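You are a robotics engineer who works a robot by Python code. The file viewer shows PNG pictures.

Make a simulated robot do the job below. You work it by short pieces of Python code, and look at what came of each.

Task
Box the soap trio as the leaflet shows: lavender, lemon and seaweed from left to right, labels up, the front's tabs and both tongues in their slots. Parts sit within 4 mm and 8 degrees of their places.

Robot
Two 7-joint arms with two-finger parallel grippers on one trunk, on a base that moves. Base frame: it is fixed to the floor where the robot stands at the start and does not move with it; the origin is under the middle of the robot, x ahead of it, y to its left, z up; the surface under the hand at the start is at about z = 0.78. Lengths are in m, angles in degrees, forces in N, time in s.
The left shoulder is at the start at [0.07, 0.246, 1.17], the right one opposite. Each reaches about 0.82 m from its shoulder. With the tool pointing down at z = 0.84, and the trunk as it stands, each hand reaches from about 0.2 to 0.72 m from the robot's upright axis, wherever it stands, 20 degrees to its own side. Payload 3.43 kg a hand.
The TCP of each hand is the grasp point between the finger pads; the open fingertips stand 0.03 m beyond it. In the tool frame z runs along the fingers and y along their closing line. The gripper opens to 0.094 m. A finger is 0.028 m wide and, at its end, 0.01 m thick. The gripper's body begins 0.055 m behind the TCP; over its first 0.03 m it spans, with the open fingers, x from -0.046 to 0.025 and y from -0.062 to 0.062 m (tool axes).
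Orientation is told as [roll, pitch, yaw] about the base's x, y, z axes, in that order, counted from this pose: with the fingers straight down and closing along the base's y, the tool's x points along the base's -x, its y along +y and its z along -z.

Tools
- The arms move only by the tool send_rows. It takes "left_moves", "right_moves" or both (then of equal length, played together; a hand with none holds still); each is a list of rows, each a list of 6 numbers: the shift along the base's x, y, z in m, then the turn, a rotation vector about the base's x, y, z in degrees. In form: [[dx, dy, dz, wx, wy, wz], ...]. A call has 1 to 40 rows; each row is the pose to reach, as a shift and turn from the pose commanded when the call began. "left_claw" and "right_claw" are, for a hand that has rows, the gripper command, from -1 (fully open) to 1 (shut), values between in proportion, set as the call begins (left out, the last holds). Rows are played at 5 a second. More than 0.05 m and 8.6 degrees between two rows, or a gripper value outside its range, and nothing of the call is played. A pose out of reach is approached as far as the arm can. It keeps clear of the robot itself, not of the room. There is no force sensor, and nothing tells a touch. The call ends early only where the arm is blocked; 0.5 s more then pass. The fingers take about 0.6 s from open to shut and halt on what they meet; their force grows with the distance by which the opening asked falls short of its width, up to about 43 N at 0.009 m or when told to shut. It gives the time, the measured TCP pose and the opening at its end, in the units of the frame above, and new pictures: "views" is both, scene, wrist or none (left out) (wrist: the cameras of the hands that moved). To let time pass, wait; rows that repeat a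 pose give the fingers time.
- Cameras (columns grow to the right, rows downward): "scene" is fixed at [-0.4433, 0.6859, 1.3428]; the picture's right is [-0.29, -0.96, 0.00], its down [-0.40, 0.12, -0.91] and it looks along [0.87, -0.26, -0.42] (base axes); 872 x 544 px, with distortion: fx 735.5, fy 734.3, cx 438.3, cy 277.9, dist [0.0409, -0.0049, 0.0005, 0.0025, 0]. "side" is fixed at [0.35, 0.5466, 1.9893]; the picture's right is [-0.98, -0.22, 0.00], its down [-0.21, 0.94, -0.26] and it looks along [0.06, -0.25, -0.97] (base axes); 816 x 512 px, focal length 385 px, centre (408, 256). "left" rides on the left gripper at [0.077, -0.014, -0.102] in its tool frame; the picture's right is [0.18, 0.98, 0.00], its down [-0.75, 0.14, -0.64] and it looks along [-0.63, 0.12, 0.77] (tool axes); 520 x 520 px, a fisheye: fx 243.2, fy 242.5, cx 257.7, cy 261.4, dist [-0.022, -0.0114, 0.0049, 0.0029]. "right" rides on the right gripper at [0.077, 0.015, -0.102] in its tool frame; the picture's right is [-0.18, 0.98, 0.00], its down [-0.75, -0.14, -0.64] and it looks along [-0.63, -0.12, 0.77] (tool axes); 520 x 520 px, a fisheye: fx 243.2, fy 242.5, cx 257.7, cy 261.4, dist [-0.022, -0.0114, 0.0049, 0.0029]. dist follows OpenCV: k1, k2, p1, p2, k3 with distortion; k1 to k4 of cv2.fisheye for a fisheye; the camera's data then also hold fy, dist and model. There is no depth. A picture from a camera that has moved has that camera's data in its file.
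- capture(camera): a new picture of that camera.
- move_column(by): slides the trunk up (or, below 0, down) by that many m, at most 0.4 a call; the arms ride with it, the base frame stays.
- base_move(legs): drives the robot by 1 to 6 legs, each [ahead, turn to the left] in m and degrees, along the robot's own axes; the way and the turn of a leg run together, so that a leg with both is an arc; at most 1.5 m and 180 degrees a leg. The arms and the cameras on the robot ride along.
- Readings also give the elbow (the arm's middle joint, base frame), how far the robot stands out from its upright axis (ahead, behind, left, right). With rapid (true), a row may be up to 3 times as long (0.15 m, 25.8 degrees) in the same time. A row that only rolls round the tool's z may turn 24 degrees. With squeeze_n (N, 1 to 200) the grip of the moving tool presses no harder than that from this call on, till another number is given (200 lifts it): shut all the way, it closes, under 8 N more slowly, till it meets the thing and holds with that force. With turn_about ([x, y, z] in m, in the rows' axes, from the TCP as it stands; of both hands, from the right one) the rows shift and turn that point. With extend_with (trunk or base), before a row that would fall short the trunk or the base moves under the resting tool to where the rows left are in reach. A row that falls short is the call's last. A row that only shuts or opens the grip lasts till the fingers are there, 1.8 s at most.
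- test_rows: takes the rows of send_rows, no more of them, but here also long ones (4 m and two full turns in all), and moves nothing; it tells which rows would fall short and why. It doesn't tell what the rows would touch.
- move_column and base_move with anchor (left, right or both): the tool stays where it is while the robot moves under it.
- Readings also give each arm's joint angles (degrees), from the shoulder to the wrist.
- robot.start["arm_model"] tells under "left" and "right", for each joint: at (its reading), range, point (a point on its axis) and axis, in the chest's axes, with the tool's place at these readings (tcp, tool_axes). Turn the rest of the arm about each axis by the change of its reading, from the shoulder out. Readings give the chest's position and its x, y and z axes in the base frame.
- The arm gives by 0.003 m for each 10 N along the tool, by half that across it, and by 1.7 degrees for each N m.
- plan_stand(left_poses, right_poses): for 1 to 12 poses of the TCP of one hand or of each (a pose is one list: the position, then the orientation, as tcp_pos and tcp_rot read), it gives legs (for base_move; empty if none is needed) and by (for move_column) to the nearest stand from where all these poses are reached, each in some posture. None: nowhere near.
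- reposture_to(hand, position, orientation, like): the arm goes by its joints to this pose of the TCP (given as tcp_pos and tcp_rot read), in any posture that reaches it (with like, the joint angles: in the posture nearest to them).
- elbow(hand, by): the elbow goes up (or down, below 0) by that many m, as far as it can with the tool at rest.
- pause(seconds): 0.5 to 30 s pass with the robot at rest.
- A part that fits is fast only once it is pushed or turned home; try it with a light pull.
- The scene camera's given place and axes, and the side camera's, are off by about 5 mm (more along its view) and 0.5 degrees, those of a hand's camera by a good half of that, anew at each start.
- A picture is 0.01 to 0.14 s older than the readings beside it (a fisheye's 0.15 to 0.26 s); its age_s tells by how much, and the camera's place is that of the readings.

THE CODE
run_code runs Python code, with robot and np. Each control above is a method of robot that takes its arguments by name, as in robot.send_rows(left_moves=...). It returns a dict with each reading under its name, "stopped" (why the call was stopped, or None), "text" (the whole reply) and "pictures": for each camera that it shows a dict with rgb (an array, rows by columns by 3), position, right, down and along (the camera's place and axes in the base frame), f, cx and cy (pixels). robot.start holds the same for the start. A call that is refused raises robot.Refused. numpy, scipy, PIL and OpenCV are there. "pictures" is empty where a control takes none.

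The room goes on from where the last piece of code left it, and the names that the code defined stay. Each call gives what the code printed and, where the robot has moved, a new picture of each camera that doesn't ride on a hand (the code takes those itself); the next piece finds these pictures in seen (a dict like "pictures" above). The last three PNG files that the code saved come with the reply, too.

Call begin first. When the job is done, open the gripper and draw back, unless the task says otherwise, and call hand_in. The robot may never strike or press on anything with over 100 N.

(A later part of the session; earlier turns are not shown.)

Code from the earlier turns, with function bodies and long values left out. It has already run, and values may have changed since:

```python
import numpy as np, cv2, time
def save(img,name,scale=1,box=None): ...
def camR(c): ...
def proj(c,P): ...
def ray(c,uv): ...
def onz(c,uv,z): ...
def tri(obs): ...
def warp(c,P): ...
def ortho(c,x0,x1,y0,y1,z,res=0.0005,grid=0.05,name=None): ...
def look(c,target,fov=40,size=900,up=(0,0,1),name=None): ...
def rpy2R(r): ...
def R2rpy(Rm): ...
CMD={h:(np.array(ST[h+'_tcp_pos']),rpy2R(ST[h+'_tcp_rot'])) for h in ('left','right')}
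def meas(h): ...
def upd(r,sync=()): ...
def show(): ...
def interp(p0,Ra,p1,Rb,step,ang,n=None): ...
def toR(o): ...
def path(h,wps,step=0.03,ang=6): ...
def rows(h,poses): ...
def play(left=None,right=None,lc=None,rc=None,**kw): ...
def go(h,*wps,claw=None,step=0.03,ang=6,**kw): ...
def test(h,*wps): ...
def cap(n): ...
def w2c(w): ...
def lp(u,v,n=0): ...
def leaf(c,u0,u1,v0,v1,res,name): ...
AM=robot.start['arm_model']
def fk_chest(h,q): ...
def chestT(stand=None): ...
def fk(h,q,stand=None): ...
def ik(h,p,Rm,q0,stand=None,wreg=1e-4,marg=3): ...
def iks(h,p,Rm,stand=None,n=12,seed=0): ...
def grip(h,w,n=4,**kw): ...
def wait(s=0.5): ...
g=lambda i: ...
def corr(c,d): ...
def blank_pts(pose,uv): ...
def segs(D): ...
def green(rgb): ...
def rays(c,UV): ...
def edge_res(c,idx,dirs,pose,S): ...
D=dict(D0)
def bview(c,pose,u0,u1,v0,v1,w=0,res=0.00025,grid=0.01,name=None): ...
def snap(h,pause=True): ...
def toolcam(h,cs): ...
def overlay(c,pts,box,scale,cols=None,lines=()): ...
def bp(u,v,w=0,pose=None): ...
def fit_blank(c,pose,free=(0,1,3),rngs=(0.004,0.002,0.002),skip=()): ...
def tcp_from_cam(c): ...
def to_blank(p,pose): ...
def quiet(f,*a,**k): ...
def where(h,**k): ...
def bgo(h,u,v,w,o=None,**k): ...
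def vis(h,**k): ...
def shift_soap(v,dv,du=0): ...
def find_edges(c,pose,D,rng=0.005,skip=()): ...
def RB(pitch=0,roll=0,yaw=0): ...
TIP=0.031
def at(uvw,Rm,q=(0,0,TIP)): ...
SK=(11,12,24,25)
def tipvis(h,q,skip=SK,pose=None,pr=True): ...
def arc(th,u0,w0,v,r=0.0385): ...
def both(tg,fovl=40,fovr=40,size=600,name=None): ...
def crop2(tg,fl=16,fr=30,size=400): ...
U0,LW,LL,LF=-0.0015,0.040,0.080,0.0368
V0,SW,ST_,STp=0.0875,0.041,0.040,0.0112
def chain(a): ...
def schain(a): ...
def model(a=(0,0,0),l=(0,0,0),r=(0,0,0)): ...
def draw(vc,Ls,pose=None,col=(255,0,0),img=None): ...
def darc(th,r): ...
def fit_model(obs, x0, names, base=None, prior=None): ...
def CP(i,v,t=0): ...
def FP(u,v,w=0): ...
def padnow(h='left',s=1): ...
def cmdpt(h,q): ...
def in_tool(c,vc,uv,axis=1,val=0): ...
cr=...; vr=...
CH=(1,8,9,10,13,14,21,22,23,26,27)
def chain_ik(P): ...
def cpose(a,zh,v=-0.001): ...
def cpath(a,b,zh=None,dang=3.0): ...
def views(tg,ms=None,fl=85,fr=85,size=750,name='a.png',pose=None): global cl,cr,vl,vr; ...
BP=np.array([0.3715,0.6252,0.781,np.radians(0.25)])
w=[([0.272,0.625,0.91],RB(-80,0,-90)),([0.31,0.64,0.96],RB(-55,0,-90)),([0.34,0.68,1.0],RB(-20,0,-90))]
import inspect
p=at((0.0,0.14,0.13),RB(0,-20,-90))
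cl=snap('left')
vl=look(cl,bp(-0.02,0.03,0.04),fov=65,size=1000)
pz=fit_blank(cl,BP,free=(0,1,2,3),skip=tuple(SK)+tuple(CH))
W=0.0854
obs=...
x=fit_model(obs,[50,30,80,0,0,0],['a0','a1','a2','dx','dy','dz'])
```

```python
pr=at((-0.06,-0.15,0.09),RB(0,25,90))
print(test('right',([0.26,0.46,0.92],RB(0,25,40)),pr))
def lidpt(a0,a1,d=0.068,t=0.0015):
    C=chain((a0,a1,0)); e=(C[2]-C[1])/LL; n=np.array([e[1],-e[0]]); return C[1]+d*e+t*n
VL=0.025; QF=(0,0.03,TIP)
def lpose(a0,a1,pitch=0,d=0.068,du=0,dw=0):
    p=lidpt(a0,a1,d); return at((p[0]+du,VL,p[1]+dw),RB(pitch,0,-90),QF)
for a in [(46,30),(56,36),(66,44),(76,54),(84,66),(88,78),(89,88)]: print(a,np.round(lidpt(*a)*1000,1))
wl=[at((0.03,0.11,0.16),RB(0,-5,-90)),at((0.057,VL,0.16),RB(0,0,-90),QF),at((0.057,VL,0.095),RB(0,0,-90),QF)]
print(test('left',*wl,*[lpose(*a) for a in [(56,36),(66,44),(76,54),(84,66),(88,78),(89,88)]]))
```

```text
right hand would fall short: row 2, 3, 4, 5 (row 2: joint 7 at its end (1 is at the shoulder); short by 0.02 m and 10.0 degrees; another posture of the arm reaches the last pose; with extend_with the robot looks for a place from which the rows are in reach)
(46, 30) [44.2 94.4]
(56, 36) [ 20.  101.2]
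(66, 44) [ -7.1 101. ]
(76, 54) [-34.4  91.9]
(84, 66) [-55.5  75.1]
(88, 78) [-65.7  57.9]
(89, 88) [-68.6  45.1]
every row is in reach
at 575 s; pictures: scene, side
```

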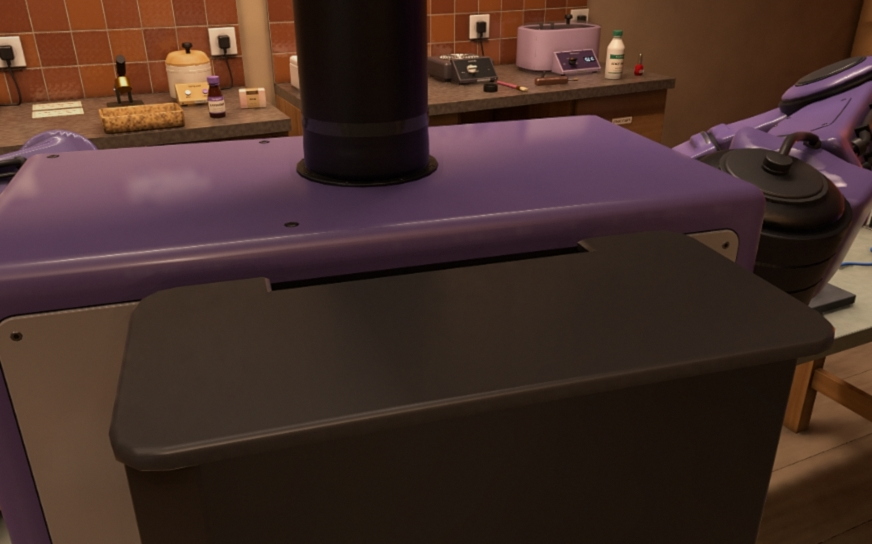

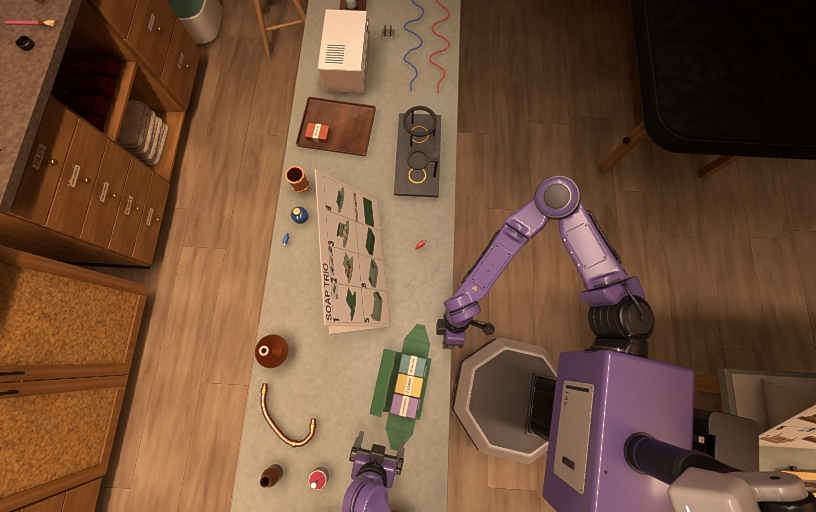

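```python
print(AM['left']['range'],AM['right']['range'])
for nm,p in [('watch',pr),('push90',at((-0.095,-0.03,0.012),RB(-30,25,90))),('push-90',at((-0.095,-0.03,0.012),RB(-30,25,-90))),('push0',at((-0.095,-0.03,0.012),RB(-15,25,0))),('push45',at((-0.095,-0.03,0.012),RB(-20,25,45)))]:
    print(nm)
    for s in iks('right',*p,n=14)[:6]: print('  ',s)
```

```text
[[-66.0, 170.0], [-23.0, 147.0], [-147.0, 147.0], [2.0, 144.0], [-164.0, 164.0], [-164.0, 164.0], [-172.0, 172.0]] [[-66.0, 170.0], [-23.0, 147.0], [-147.0, 147.0], [2.0, 144.0], [-164.0, 164.0], [-164.0, 164.0], [-172.0, 172.0]]
watch
   (32, [137, 14, 10, 112, 26, -33, -100], [0.14, 0.31, 1.35])
   (32, [131, 33, 23, 112, -20, -35, -63], [0.13, 0.22, 1.3])
   (32, [130, 35, 25, 112, -23, -36, -60], [0.13, 0.22, 1.3])
   (32, [130, 34, 24, 112, -22, -36, -61], [0.13, 0.22, 1.3])
   (32, [118, 48, 42, 112, -46, -48, -40], [0.11, 0.17, 1.24])
   (32, [116, 50, 44, 112, 106, 50, 116], [0.11, 0.16, 1.23])
push90
   (20, [120, 0, 24, 124, -13, 40, -98], [0.19, 0.38, 1.28])
   (20, [114, 11, 29, 124, -5, 40, -118], [0.19, 0.33, 1.25])
   (20, [108, 21, 35, 124, 2, 42, -136], [0.19, 0.28, 1.22])
   (20, [105, 24, 38, 124, 4, 43, -142], [0.19, 0.27, 1.21])
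   (20, [101, 28, 42, 124, 6, 45, -150], [0.18, 0.25, 1.19])
   (20, [64, 46, 79, 124, -138, -59, 17], [0.12, 0.18, 1.06])
push-90
   (20, [119, 1, 24, 124, -12, 40, 79], [0.19, 0.38, 1.28])
   (20, [85, 40, 58, 124, 10, 52, 6], [0.16, 0.2, 1.12])
   (20, [85, 40, 57, 124, -143, -52, -146], [0.16, 0.21, 1.13])
   (20, [81, 42, 62, 124, 10, 53, 2], [0.15, 0.2, 1.11])
   (20, [77, 43, 66, 124, 10, 54, -2], [0.14, 0.19, 1.1])
   (20, [53, 47, 90, 124, 9, 63, -23], [0.1, 0.18, 1.03])
push0
   (26, [115, 16, 32, 118, 34, 18, -50], [0.19, 0.31, 1.26])
   (26, [97, 34, 52, 118, 47, 37, -92], [0.17, 0.23, 1.17])
   (26, [91, 38, 58, 118, 45, 42, -98], [0.17, 0.21, 1.15])
   (26, [86, 40, 63, 118, -112, -46, 101], [0.16, 0.21, 1.13])
   (26, [85, 40, 65, 118, -111, -47, 100], [0.16, 0.2, 1.13])
push45
   (23, [121, 4, 25, 121, -6, 22, -49], [0.18, 0.37, 1.29])
   (23, [117, 12, 30, 121, 12, 23, -75], [0.19, 0.32, 1.27])
   (23, [102, 30, 45, 121, 31, 35, -119], [0.18, 0.24, 1.2])
   (23, [91, 38, 56, 121, -124, -44, 67], [0.17, 0.21, 1.15])
   (23, [88, 39, 60, 121, 33, 46, -139], [0.16, 0.21, 1.14])
   (23, [81, 42, 66, 121, -122, -50, 61], [0.15, 0.2, 1.11])
at 575 s; pictures: none, as the robot has not moved
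```

```python
go('right',([0.22,0.45,0.92],None),([0.19,0.38,1.03],None)); show()
pp=np.array([0.2,0.38,1.03]); Rm=RB(0,25,90)
for s in iks('right',pp,Rm,n=20): print(s)
```

```text
left [0.3705 0.7756 0.9393] [0.1, -20.1, -89.6] w 0.094 j [75.0, 51.3, 100.6, 100.1, -59.3, -89.9, -16.7] elb [0.1238, 1.0691, 1.1182] err mm [-0.3 -0.2 -0.8]
right [0.1905 0.3826 1.0312] [24.6, -4.1, 9.2] w 0.0006 j [133.4, 92.7, 54.7, 138.5, 83.8, 94.2, -172.6] elb [-0.0592, 0.0781, 1.1639] err mm [0.5 2.6 1.2]
t 576.9 base [-0.1471, 0.6193, -0.2] chest [-0.1471, 0.6184, 1.1674] stopped None
(8, [143, 91, 44, 136, -40, -93, -18], [-0.05, 0.08, 1.17])
(8, [141, 91, 46, 136, 85, 93, 107], [-0.05, 0.08, 1.17])
(8, [125, 91, 62, 136, 85, 93, 107], [-0.05, 0.08, 1.17])
(8, [118, 91, 69, 136, -40, -92, -18], [-0.05, 0.08, 1.17])
(8, [116, 91, 71, 136, 85, 92, 107], [-0.05, 0.08, 1.17])
(8, [116, 91, 71, 136, -40, -92, -18], [-0.05, 0.08, 1.17])
(8, [112, 91, 75, 136, -40, -92, -18], [-0.05, 0.08, 1.17])
(8, [109, 91, 78, 136, -40, -92, -18], [-0.05, 0.08, 1.17])
(8, [106, 91, 81, 136, -40, -92, -18], [-0.05, 0.08, 1.17])
(8, [96, 91, 91, 136, 85, 92, 107], [-0.05, 0.08, 1.17])
(8, [82, 91, 105, 136, 86, 92, 107], [-0.05, 0.08, 1.17])
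(8, [-39, 89, -133, 136, 85, 93, 107], [-0.05, 0.08, 1.17])
(8, [-48, 89, -125, 136, -40, -93, -18], [-0.05, 0.08, 1.17])
(3, [167, 92, 21, 136, 83, 94, 107], [-0.05, 0.08, 1.16])
(3, [167, -19, -21, 136, 75, -73, -126], [0.01, 0.46, 1.43])
(3, [167, -20, -21, 136, -146, 74, 12], [0.01, 0.46, 1.43])
(3, [43, 91, 144, 136, -40, -91, -19], [-0.05, 0.08, 1.18])
at 577 s; pictures: scene, side
```

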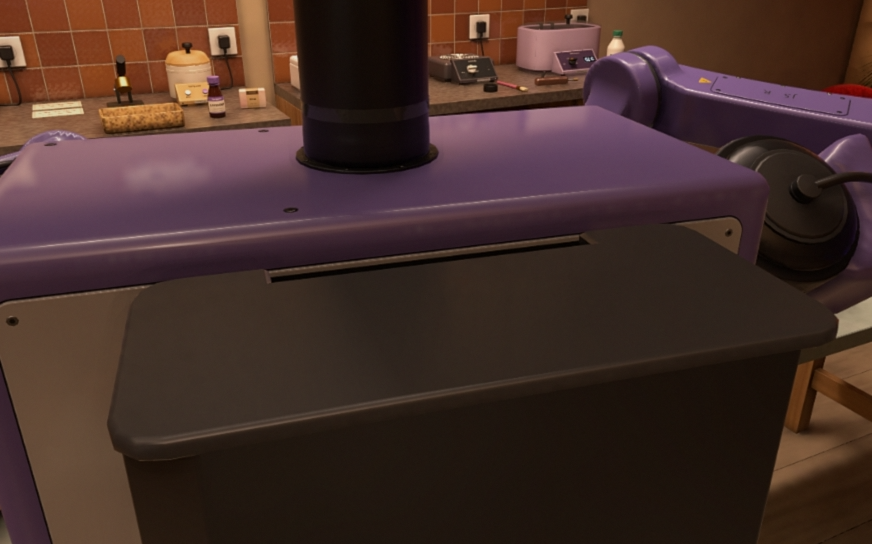

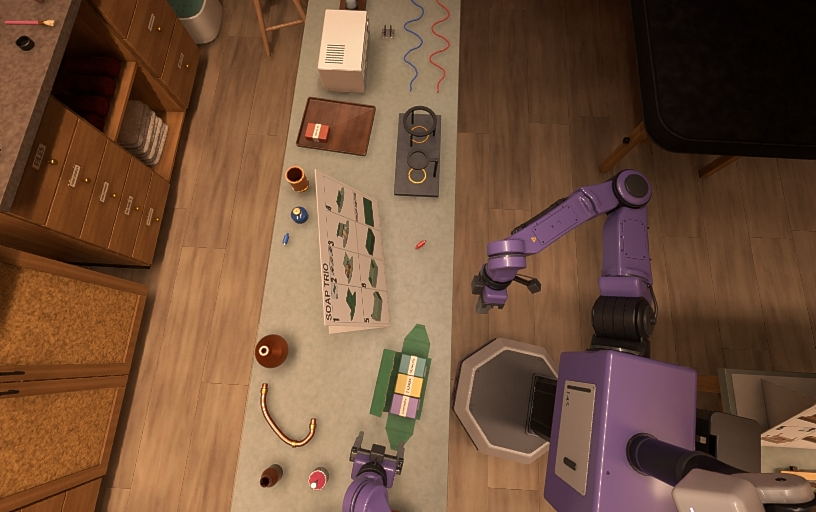

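```python
pp=np.array([0.25,0.38,1.03])
q,e=ik('right',pp,Rm,np.array([115,75,65,125,-45,-85,-18.])); print(np.round(q),e)
r=robot.reposture_to(hand='right',position=pp.tolist(),orientation=[float(x) for x in R2rpy(Rm)],like=[float(x) for x in q])
upd(r,('left','right')); print(r['text'][:300]); show()
CMD['right']=(meas('right')[0],meas('right')[1])
print(test('right',pr))
```

```text
[118.  81.  67. 126. -39. -89. -23.] 3.9649644316477543e-07
time: 581.0
left_tcp_pos: [0.3706, 0.7755, 0.9394]
left_tcp_rot: [0.1, -20.1, -89.6]
left_width: 0.094
left_joint angles: [75.4, 51.3, 100.5, 100.1, -59.0, -90.0, -16.5]
left_elbow: [0.1238, 1.0691, 1.1182]
right_tcp_pos: [0.2498, 0.3783, 1.0305]
right_tcp_rot: [0.2, -25.3, 90.3]
right_width: 0.0006
left [0.3706 0.7755 0.9394] [0.1, -20.1, -89.6] w 0.094 j [75.4, 51.3, 100.5, 100.1, -59.0, -90.0, -16.5] elb [0.1238, 1.0691, 1.1182] err mm [0. 0. 0.]
right [0.2498 0.3783 1.0305] [0.2, -25.3, 90.3] w 0.0006 j [123.4, 80.9, 61.5, 125.9, -38.5, -88.0, -23.6] elb [-0.0092, 0.0915, 1.1926] err mm [0. 0. 0.]
t 581.0 base [-0.147, 0.6193, -0.2] chest [-0.1474, 0.618, 1.1662] stopped None
every row is in reach
at 581 s; pictures: scene, side
```

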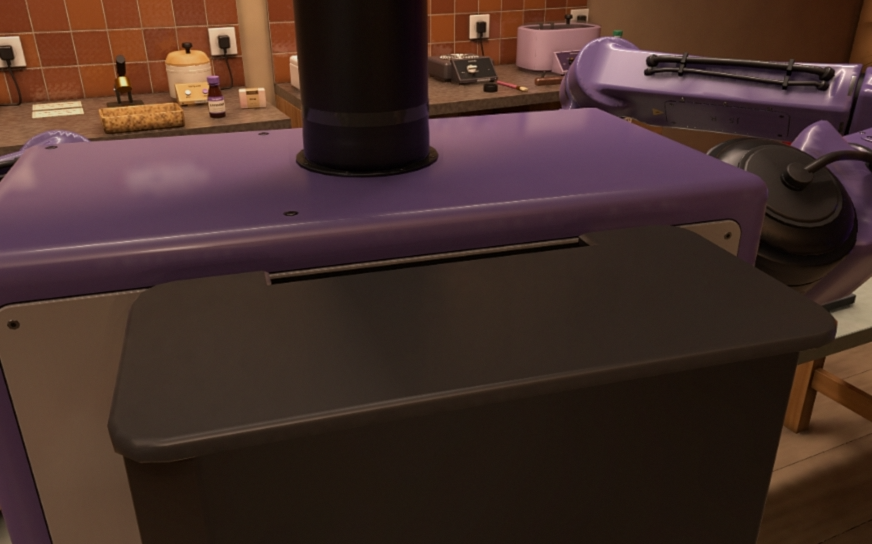

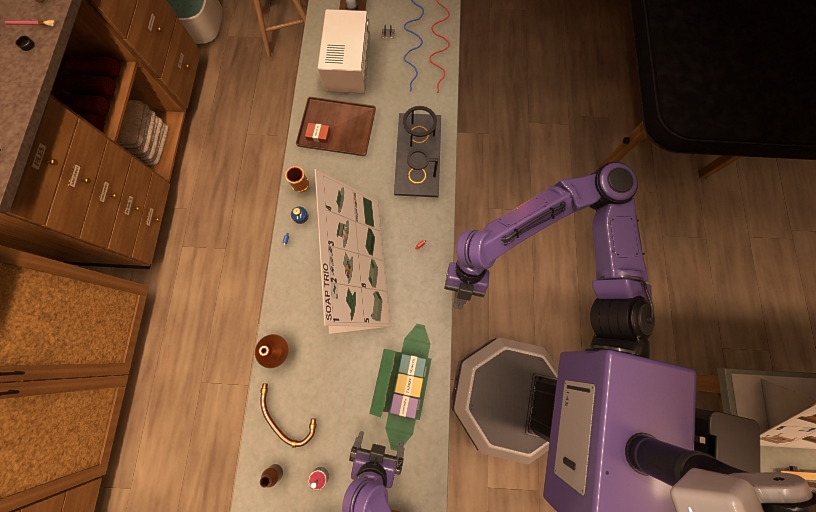

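```python
go('right',pr,claw=-1)
QF=(0,0.035,TIP)
wl=[at((0.02,0.13,0.16),RB(0,-5,-90)),at((0.058,VL,0.16),RB(0,0,-90),QF)]
go('left',*wl,claw=w2c(0.07))
go('left',at((0.058,VL,0.096),RB(0,0,-90),QF),step=0.015); show()
im=views(bp(-0.01,0,0.05),model((46,30,79)),85,65,750)
```

```text
left [0.3941 0.6514 0.9098] [-0.2, -0.1, -89.8] w 0.0697 j [85.5, 18.6, 86.4, 79.1, -61.6, -101.6, 2.6] elb [0.205, 0.9295, 1.1343] err mm [-0.3  1.1  1.8]
right [0.3128 0.4637 0.8977] [0.0, -24.6, 90.1] w 0.0936 j [103.3, 55.5, 59.9, 111.9, -55.7, -59.2, -29.4] elb [0.1052, 0.1478, 1.1861] err mm [ 0.6  1.9 -1.4]
t 586.5 base [-0.1471, 0.6193, -0.2] chest [-0.1464, 0.6181, 1.1582] stopped None
at 587 s; pictures: scene, side, a.png
```

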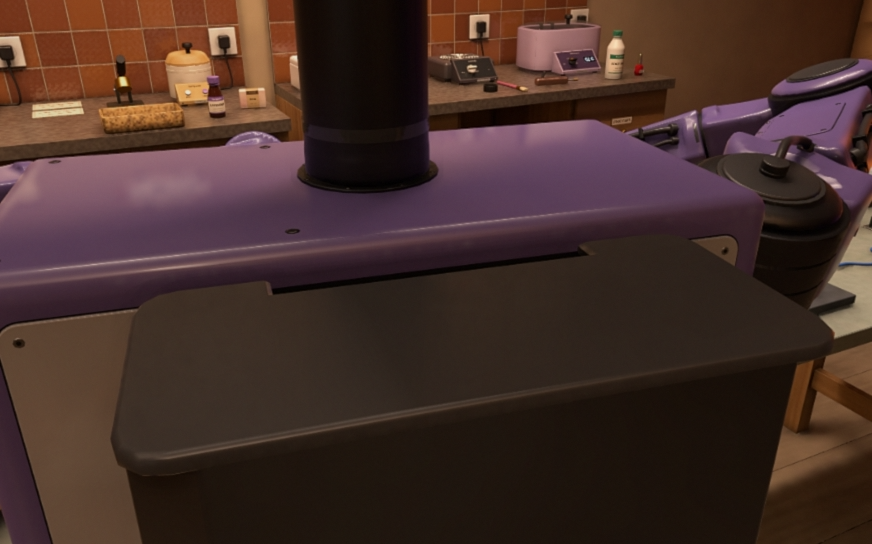

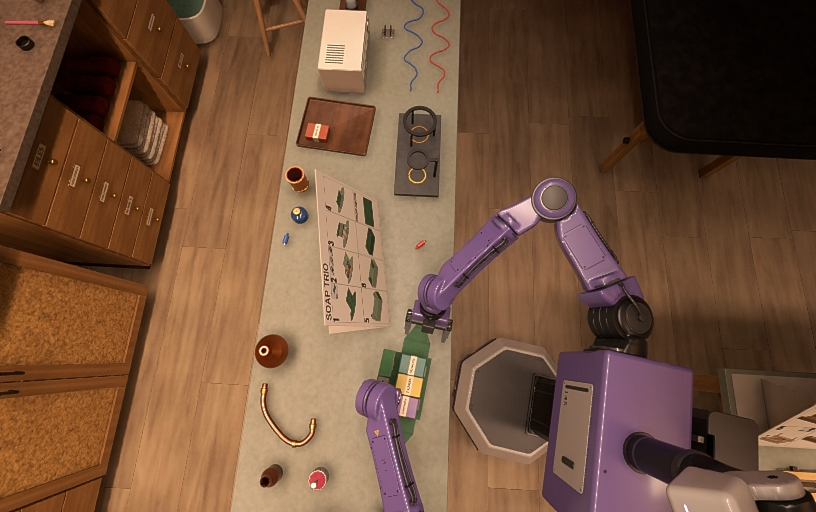

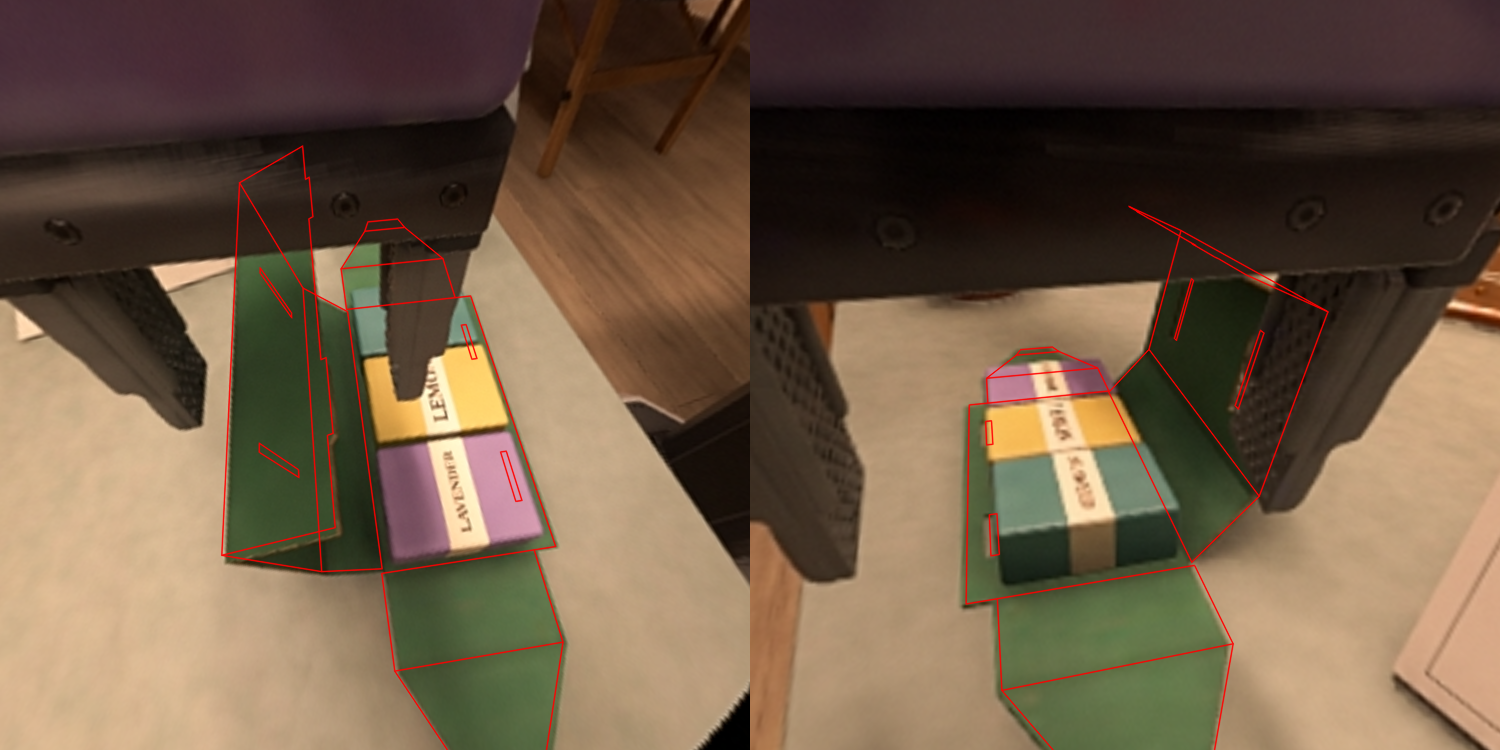

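```python
def lpath(A,st=2.5):
    out=[]
    for a,b in zip(A[:-1],A[1:]):
        a=np.array(a,float); b=np.array(b,float); n=int(np.ceil(abs((b-a).sum())/st))
        out+=[lpose(*(a+(b-a)*t)) for t in np.arange(1,n+1)/n]
    return out
go('left',lpose(46,30,du=0.004),step=0.005)
play(left=lpath([(46,30),(56,36),(66,44),(72,50)])); show()
im=views(bp(-0.03,0,0.04),model((72,50,79)),85,65,750)
```

```text
left [0.3129 0.6516 0.9088] [-0.1, 0.0, -89.9] w 0.0697 j [87.5, 26.0, 83.5, 100.4, -62.9, -99.8, 15.6] elb [0.1962, 0.9613, 1.1452] err mm [0.4 1.7 0.3]
right [0.3128 0.4635 0.8976] [0.0, -24.7, 90.1] w 0.0936 j [103.2, 55.6, 60.0, 111.9, -55.7, -59.3, -29.3] elb [0.1046, 0.1488, 1.1869] err mm [ 0.6  1.7 -1.5]
t 592.3 base [-0.147, 0.6193, -0.2] chest [-0.1463, 0.6179, 1.1578] stopped None
at 593 s; pictures: scene, side, a.png
```

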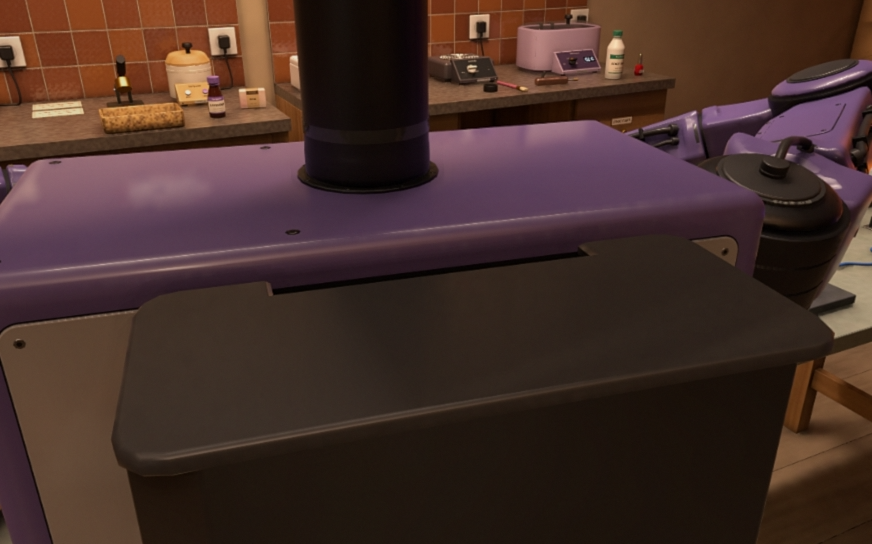

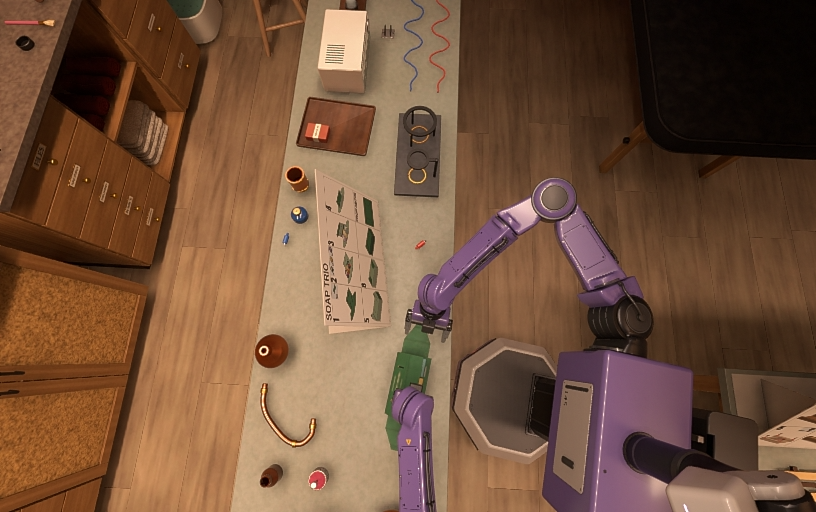

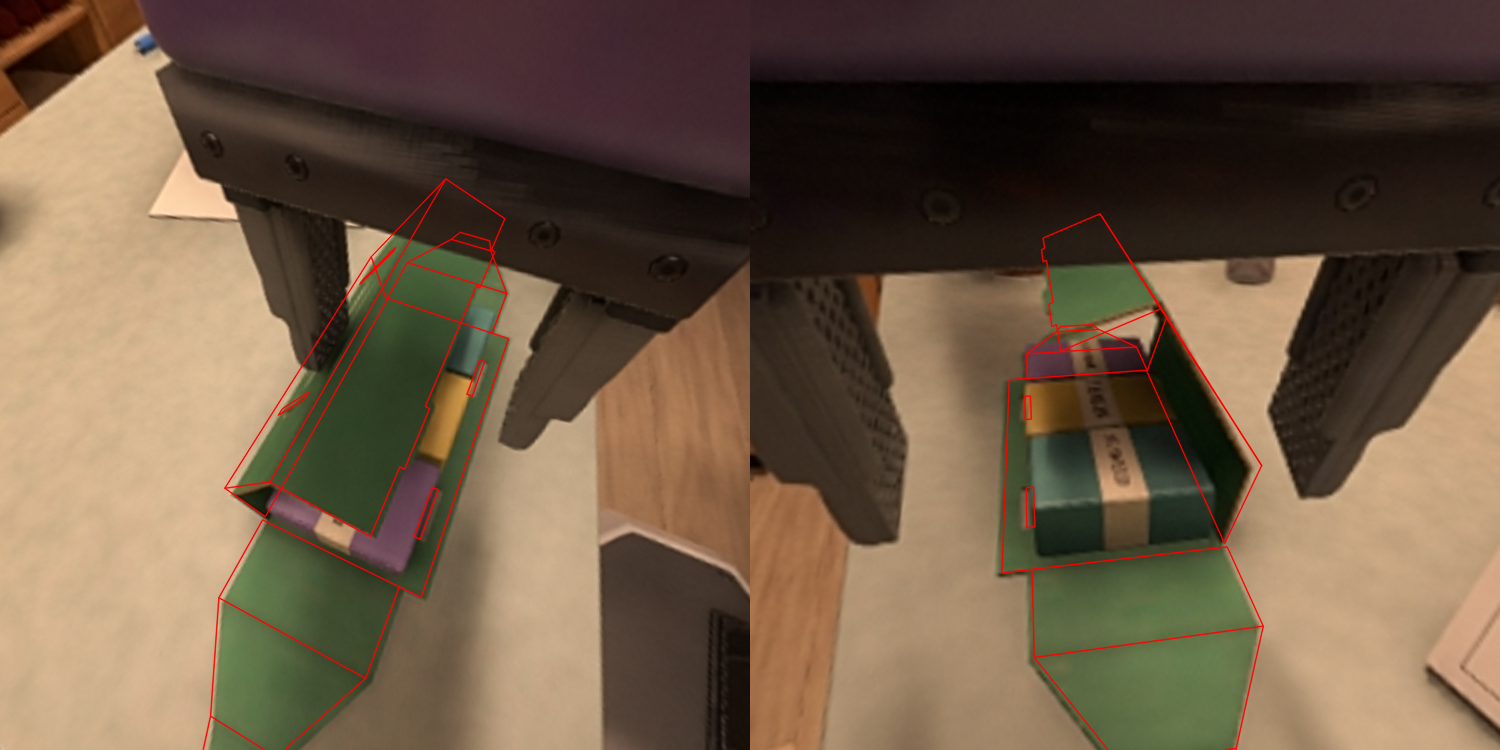

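```python
play(left=lpath([(72,50),(77,55),(84,67)])); show()
im=views(bp(-0.04,0,0.03),model((84,67,79)),85,55,750)
```

```text
left [0.2803 0.6504 0.8882] [0.0, 0.0, -89.8] w 0.0697 j [84.5, 27.2, 81.9, 105.9, -68.0, -97.4, 19.6] elb [0.1944, 0.9706, 1.1318] err mm [-0.   0.6  2.1]
right [0.3127 0.4638 0.8977] [0.0, -24.7, 90.1] w 0.0936 j [102.6, 55.3, 59.9, 111.6, -56.3, -58.7, -29.6] elb [0.106, 0.1472, 1.1895] err mm [ 0.5  2.  -1.4]
t 595.5 base [-0.1471, 0.6193, -0.2] chest [-0.1468, 0.6177, 1.1622] stopped None
at 596 s; pictures: scene, side, a.png
```

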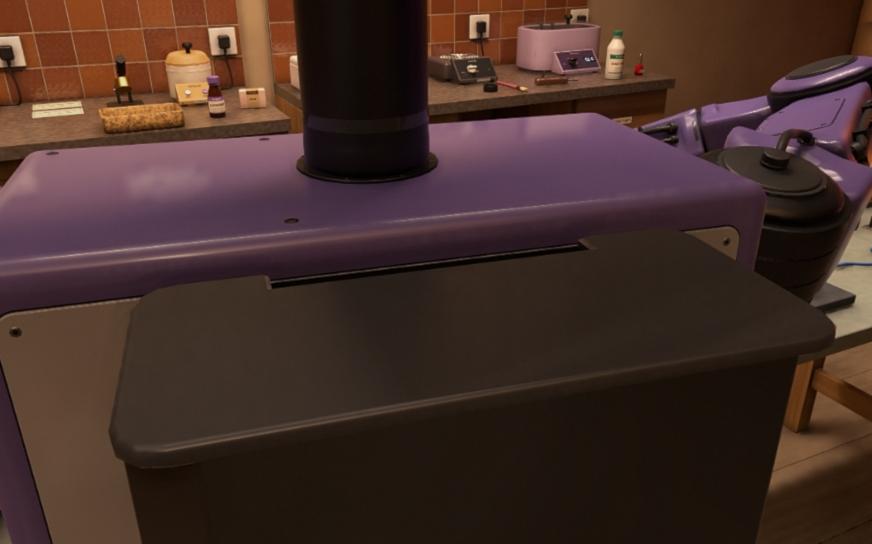

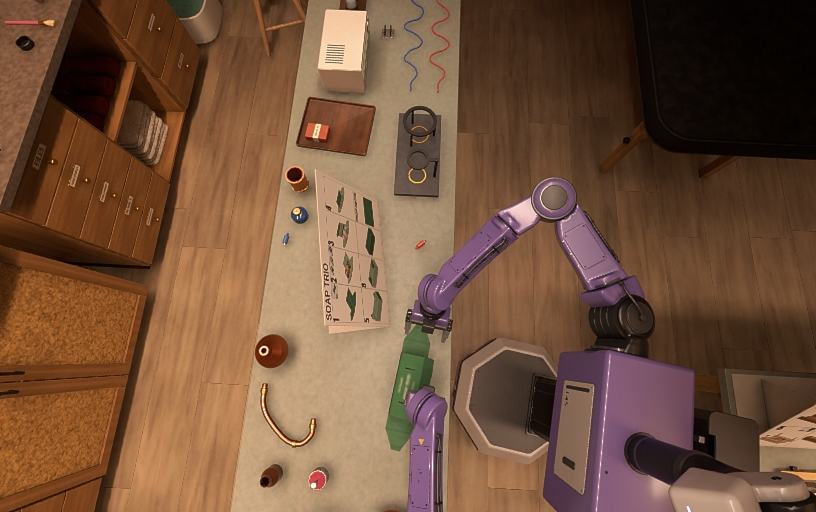

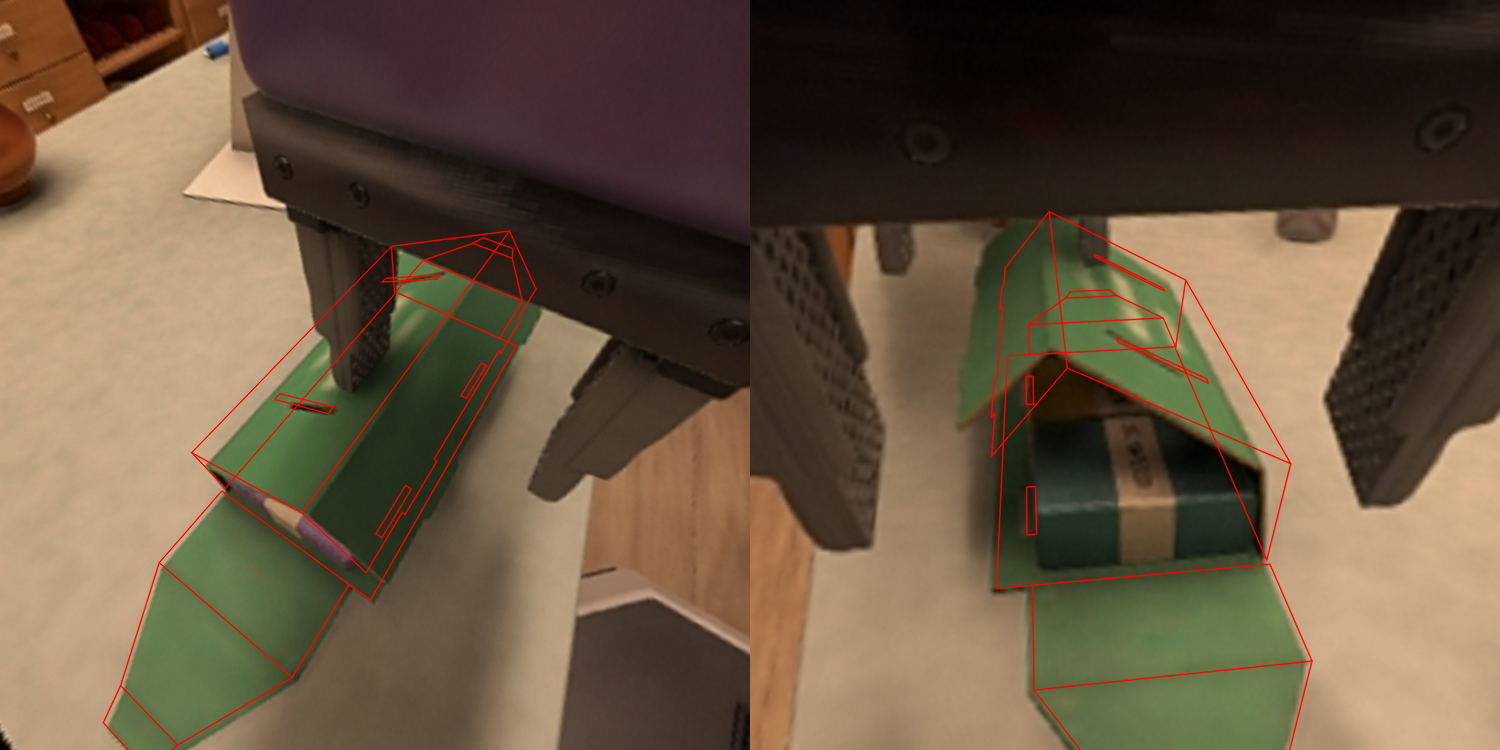

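```python
SKL=tuple(SK)+tuple(CH)
print(segs(D).shape if hasattr(segs(D),'shape') else len(segs(D)))
for i,s in enumerate(segs(D)): print(i,np.round(np.array(s)*1000,1).tolist())
obs=[(vr,(1051-750,353),CP(2,-W)),(vr,(1260-750,469),CP(1,-W)),(vr,(959-750,427),CP(3,-W)),(vr,(992-750,592),FP(-.0936,-V0)),(vr,(1309-750,662),FP(-.001,-V0-SW)),(vr,(1030-750,692),FP(-.0818,-V0-SW))]
x=fit_model(obs,[90,60,80,0,0,0],['a0','a1','a2','dx','dy','dz'])
v2=look(cr,bp(-0.045,-0.085,0.025),fov=35,size=900); save(v2['rgb'],'a.png')
```

```text
28
0 [[-93.6, -80.0], [-93.6, 80.0], [-1000.0, 0.0]]
1 [[155.3, -28.0], [155.3, 28.0], [1000.0, 0.0]]
2 [[-89.0, 87.5], [-82.0, 87.5], [0.0, 1000.0]]
3 [[-81.8, 92.0], [-81.8, 124.0], [-1000.0, 0.0]]
4 [[-1.0, 92.0], [-1.0, 124.0], [1000.0, 0.0]]
5 [[-81.8, 128.3], [-59.7, 167.0], [-1000.0, 500.0]]
6 [[-1.0, 128.3], [-23.1, 167.0], [1000.0, 500.0]]
7 [[-51.4, 179.7], [-31.4, 179.7], [0.0, 1000.0]]
8 [[5.0, 85.4], [150.0, 85.4], [0.0, 1000.0]]
9 [[155.3, 66.0], [155.3, 82.0], [1000.0, 0.0]]
10 [[157.2, 40.0], [157.2, 55.0], [1000.0, 0.0]]
11 [[-83.6, 37.0], [-83.6, 58.0], [1000.0, 0.0]]
12 [[-80.1, 37.0], [-80.1, 58.0], [-1000.0, 0.0]]
13 [[67.0, 44.2], [94.0, 44.2], [0.0, 1000.0]]
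14 [[67.0, 47.8], [94.0, 47.8], [0.0, -1000.0]]
15 [[-89.0, -87.5], [-82.0, -87.5], [0.0, -1000.0]]
16 [[-81.8, -92.0], [-81.8, -124.0], [-1000.0, 0.0]]
17 [[-1.0, -92.0], [-1.0, -124.0], [1000.0, 0.0]]
18 [[-81.8, -128.3], [-59.7, -167.0], [-1000.0, -500.0]]
19 [[-1.0, -128.3], [-23.1, -167.0], [1000.0, -500.0]]
20 [[-51.4, -179.7], [-31.4, -179.7], [0.0, -1000.0]]
21 [[5.0, -85.4], [150.0, -85.4], [0.0, -1000.0]]
22 [[155.3, -66.0], [155.3, -82.0], [1000.0, 0.0]]
23 [[157.2, -40.0], [157.2, -55.0], [1000.0, 0.0]]
24 [[-83.6, -37.0], [-83.6, -58.0], [1000.0, 0.0]]
25 [[-80.1, -37.0], [-80.1, -58.0], [-1000.0, 0.0]]
26 [[67.0, -44.2], [94.0, -44.2], [0.0, -1000.0]]
27 [[67.0, -47.8], [94.0, -47.8], [0.0, 1000.0]]
{'a0': np.float64(95.6), 'a1': np.float64(49.3), 'a2': np.float64(75.3), 'dx': np.float64(-0.9), 'dy': np.float64(0.8), 'dz': np.float64(-2.0)} res [-0.6 -2.7  1.9 -0.2 -1.3  1.6  1.8 -1.  -2.1  1.5  0.8  0.4]
at 596 s; pictures: a.png
```

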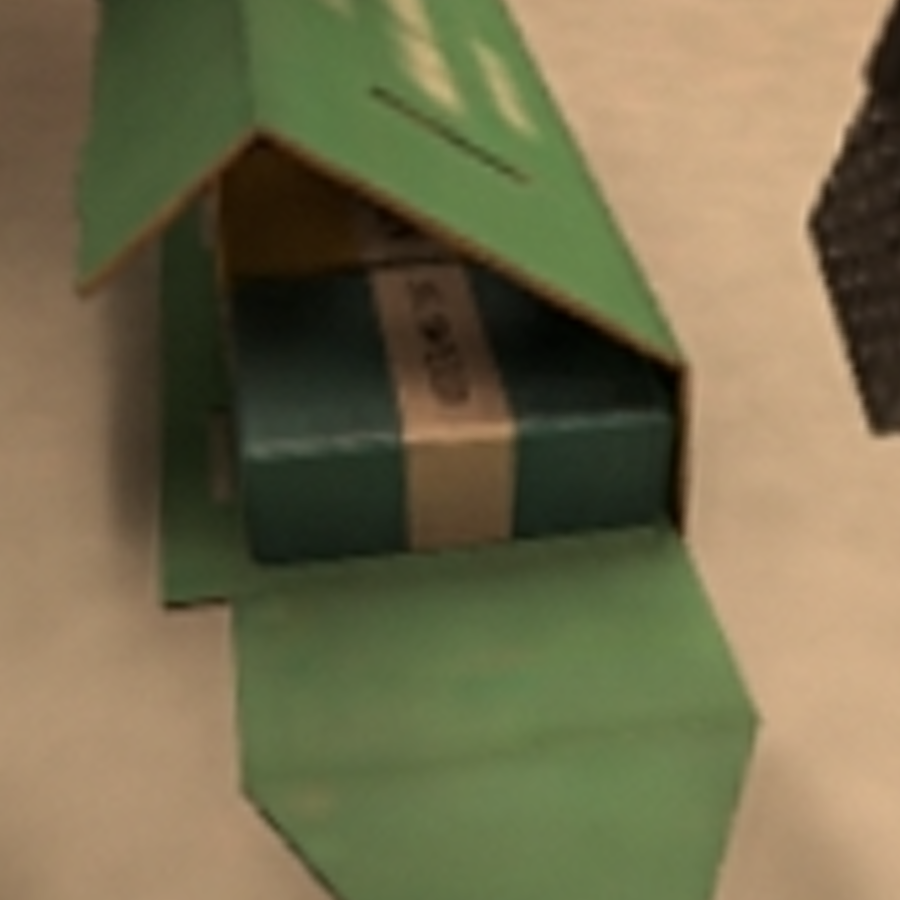

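```python
def lpath(A,d,st=2.5):
    out=[]
    for a,b in zip(A[:-1],A[1:]):
        a=np.array(a,float); b=np.array(b,float); n=int(np.ceil(np.abs(b-a).max()/st))
        out+=[lpose(*(a+(b-a)*t),d=d) for t in np.arange(1,n+1)/n]
    return out
print(np.round(cmdpt('left',QF)*1000,1),lidpt(95.6,49.3,0.062),lidpt(90,72,0.062))
play(left=lpath([(95,50),(92,60),(89,75)],0.062)); show()
im=views(bp(-0.04,0,0.03),model((89,75,75)),85,45,750)
```

```text
[-56.1  25.   74.1] [-0.05526609  0.07668665] [-0.06000198  0.06058564]
left [0.2767 0.6513 0.8721] [0.0, 0.0, -89.9] w 0.0694 j [83.3, 27.4, 80.6, 106.3, -70.4, -95.6, 19.4] elb [0.1882, 0.9712, 1.1292] err mm [0.3 1.5 1.6]
right [0.3126 0.4637 0.8978] [0.0, -24.7, 90.1] w 0.0936 j [102.6, 55.3, 59.9, 111.6, -56.3, -58.7, -29.6] elb [0.106, 0.1472, 1.1895] err mm [ 0.4  1.9 -1.3]
t 598.4 base [-0.1471, 0.6193, -0.2] chest [-0.147, 0.6176, 1.1622] stopped None
at 599 s; pictures: scene, side, a.png
```

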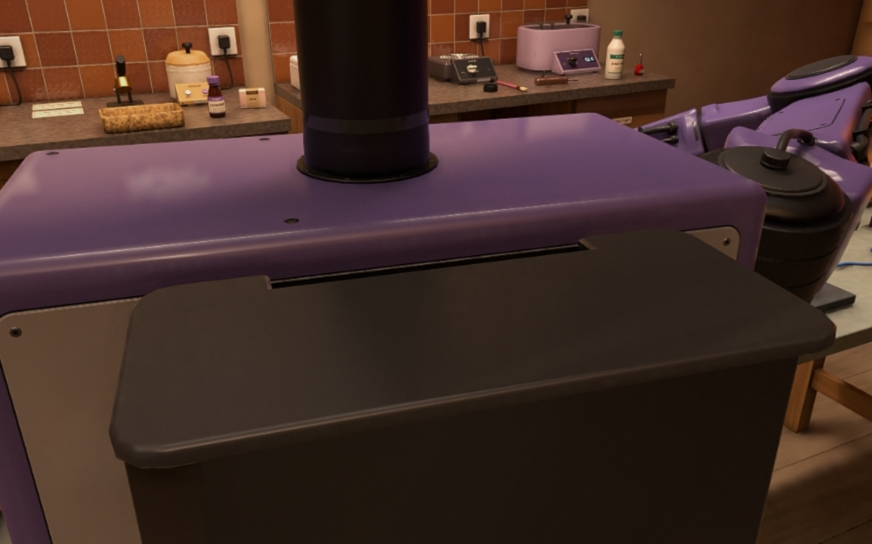

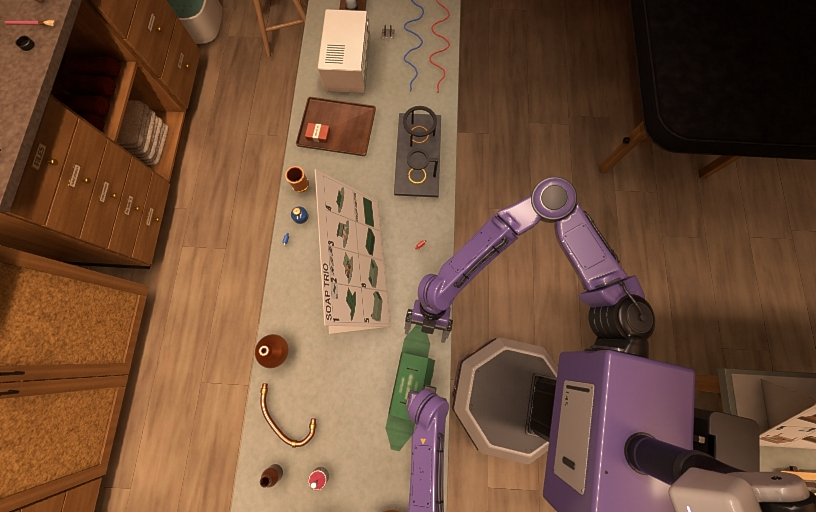

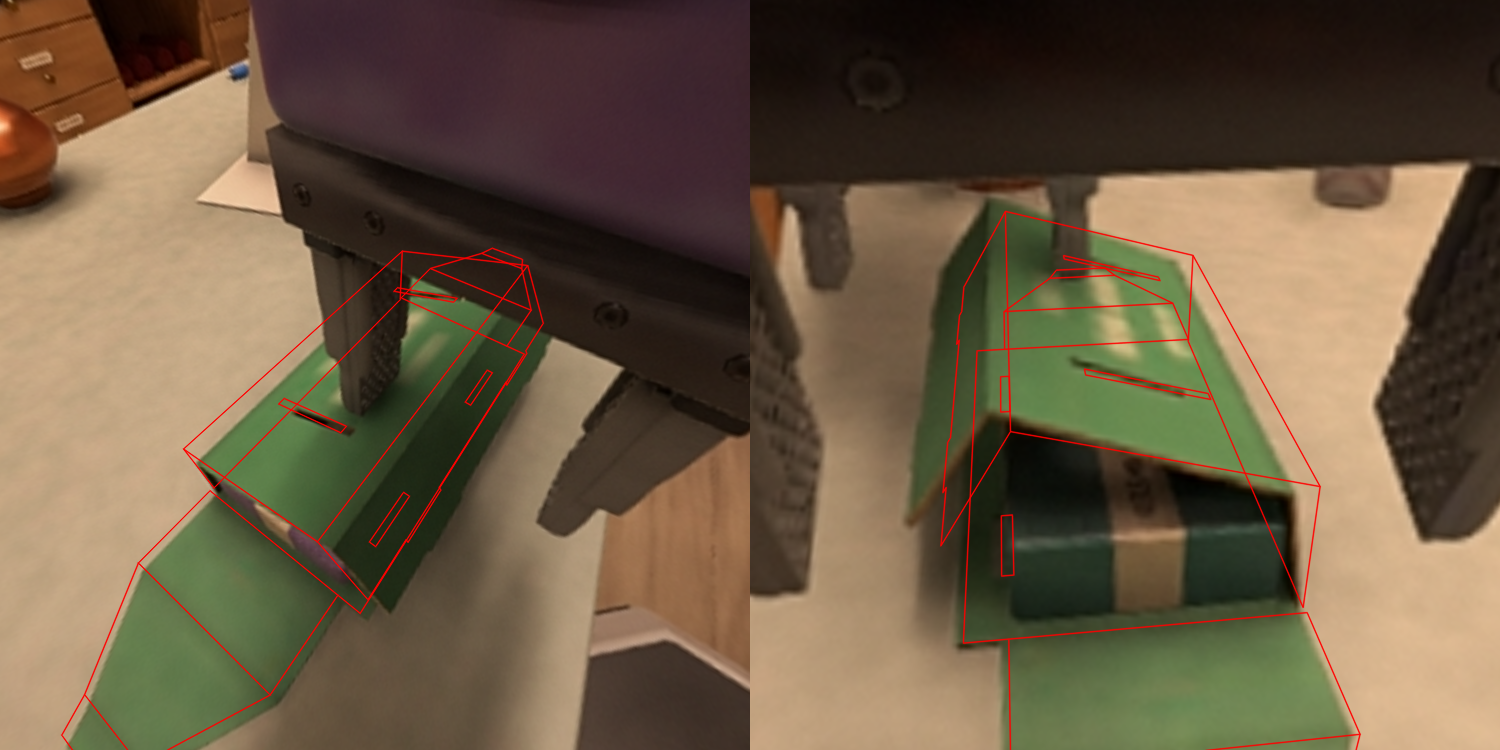

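```python
obs=[(vr,(990-750,413),CP(2,-W)),(vr,(1292-750,495),CP(1,-W)),(vr,(908-750,524),CP(3,-W)),(vr,(959-750,646),FP(-.0936,-V0)),(vr,(1357-750,737),FP(-.001,-V0-SW)),(vr,(990-750,200),CP(2,W))]
x=fit_model(obs,[90,60,80,0,0,0],['a0','a1','a2','dx','dy','dz'])
print(np.round(cmdpt('left',QF)*1000,1), chain(x[:3])*1000)
def lto(u,w,step=0.001,v=None): return go('left',at((u,VL if v is None else v,w),RB(0,0,-90),QF),step=step)
lto(-0.057,0.053); show()
im=views(bp(-0.04,0,0.03),model((90,78,75)),85,45,750)
```

```text
{'a0': np.float64(98.0), 'a1': np.float64(60.8), 'a2': np.float64(75.4), 'dx': np.float64(-0.7), 'dy': np.float64(0.1), 'dz': np.float64(-1.4)} res [-1.5  0.   0.3 -1.6 -0.4  0.8  1.7  0.4 -1.1  0.8  2.3 -1.4]
[-60.   25.   58.5] [[  -1.5           0.        ]
 [  -7.07501349   39.60958501]
 [ -81.65407874   68.55717604]
 [-103.20463316   38.72743242]]
left [0.2776 0.6521 0.8673] [-0.1, 0.0, -89.7] w 0.0696 j [82.8, 27.2, 80.4, 105.4, -71.0, -94.9, 18.6] elb [0.1901, 0.9686, 1.1228] err mm [-1.8  2.3  2.3]
right [0.3126 0.4636 0.8978] [0.0, -24.7, 90.1] w 0.0936 j [102.6, 55.4, 59.9, 111.6, -56.3, -58.7, -29.6] elb [0.106, 0.1472, 1.1895] err mm [ 0.4  1.8 -1.3]
t 600.4 base [-0.1471, 0.6193, -0.2] chest [-0.147, 0.6176, 1.1622] stopped None
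at 601 s; pictures: scene, side, a.png
```

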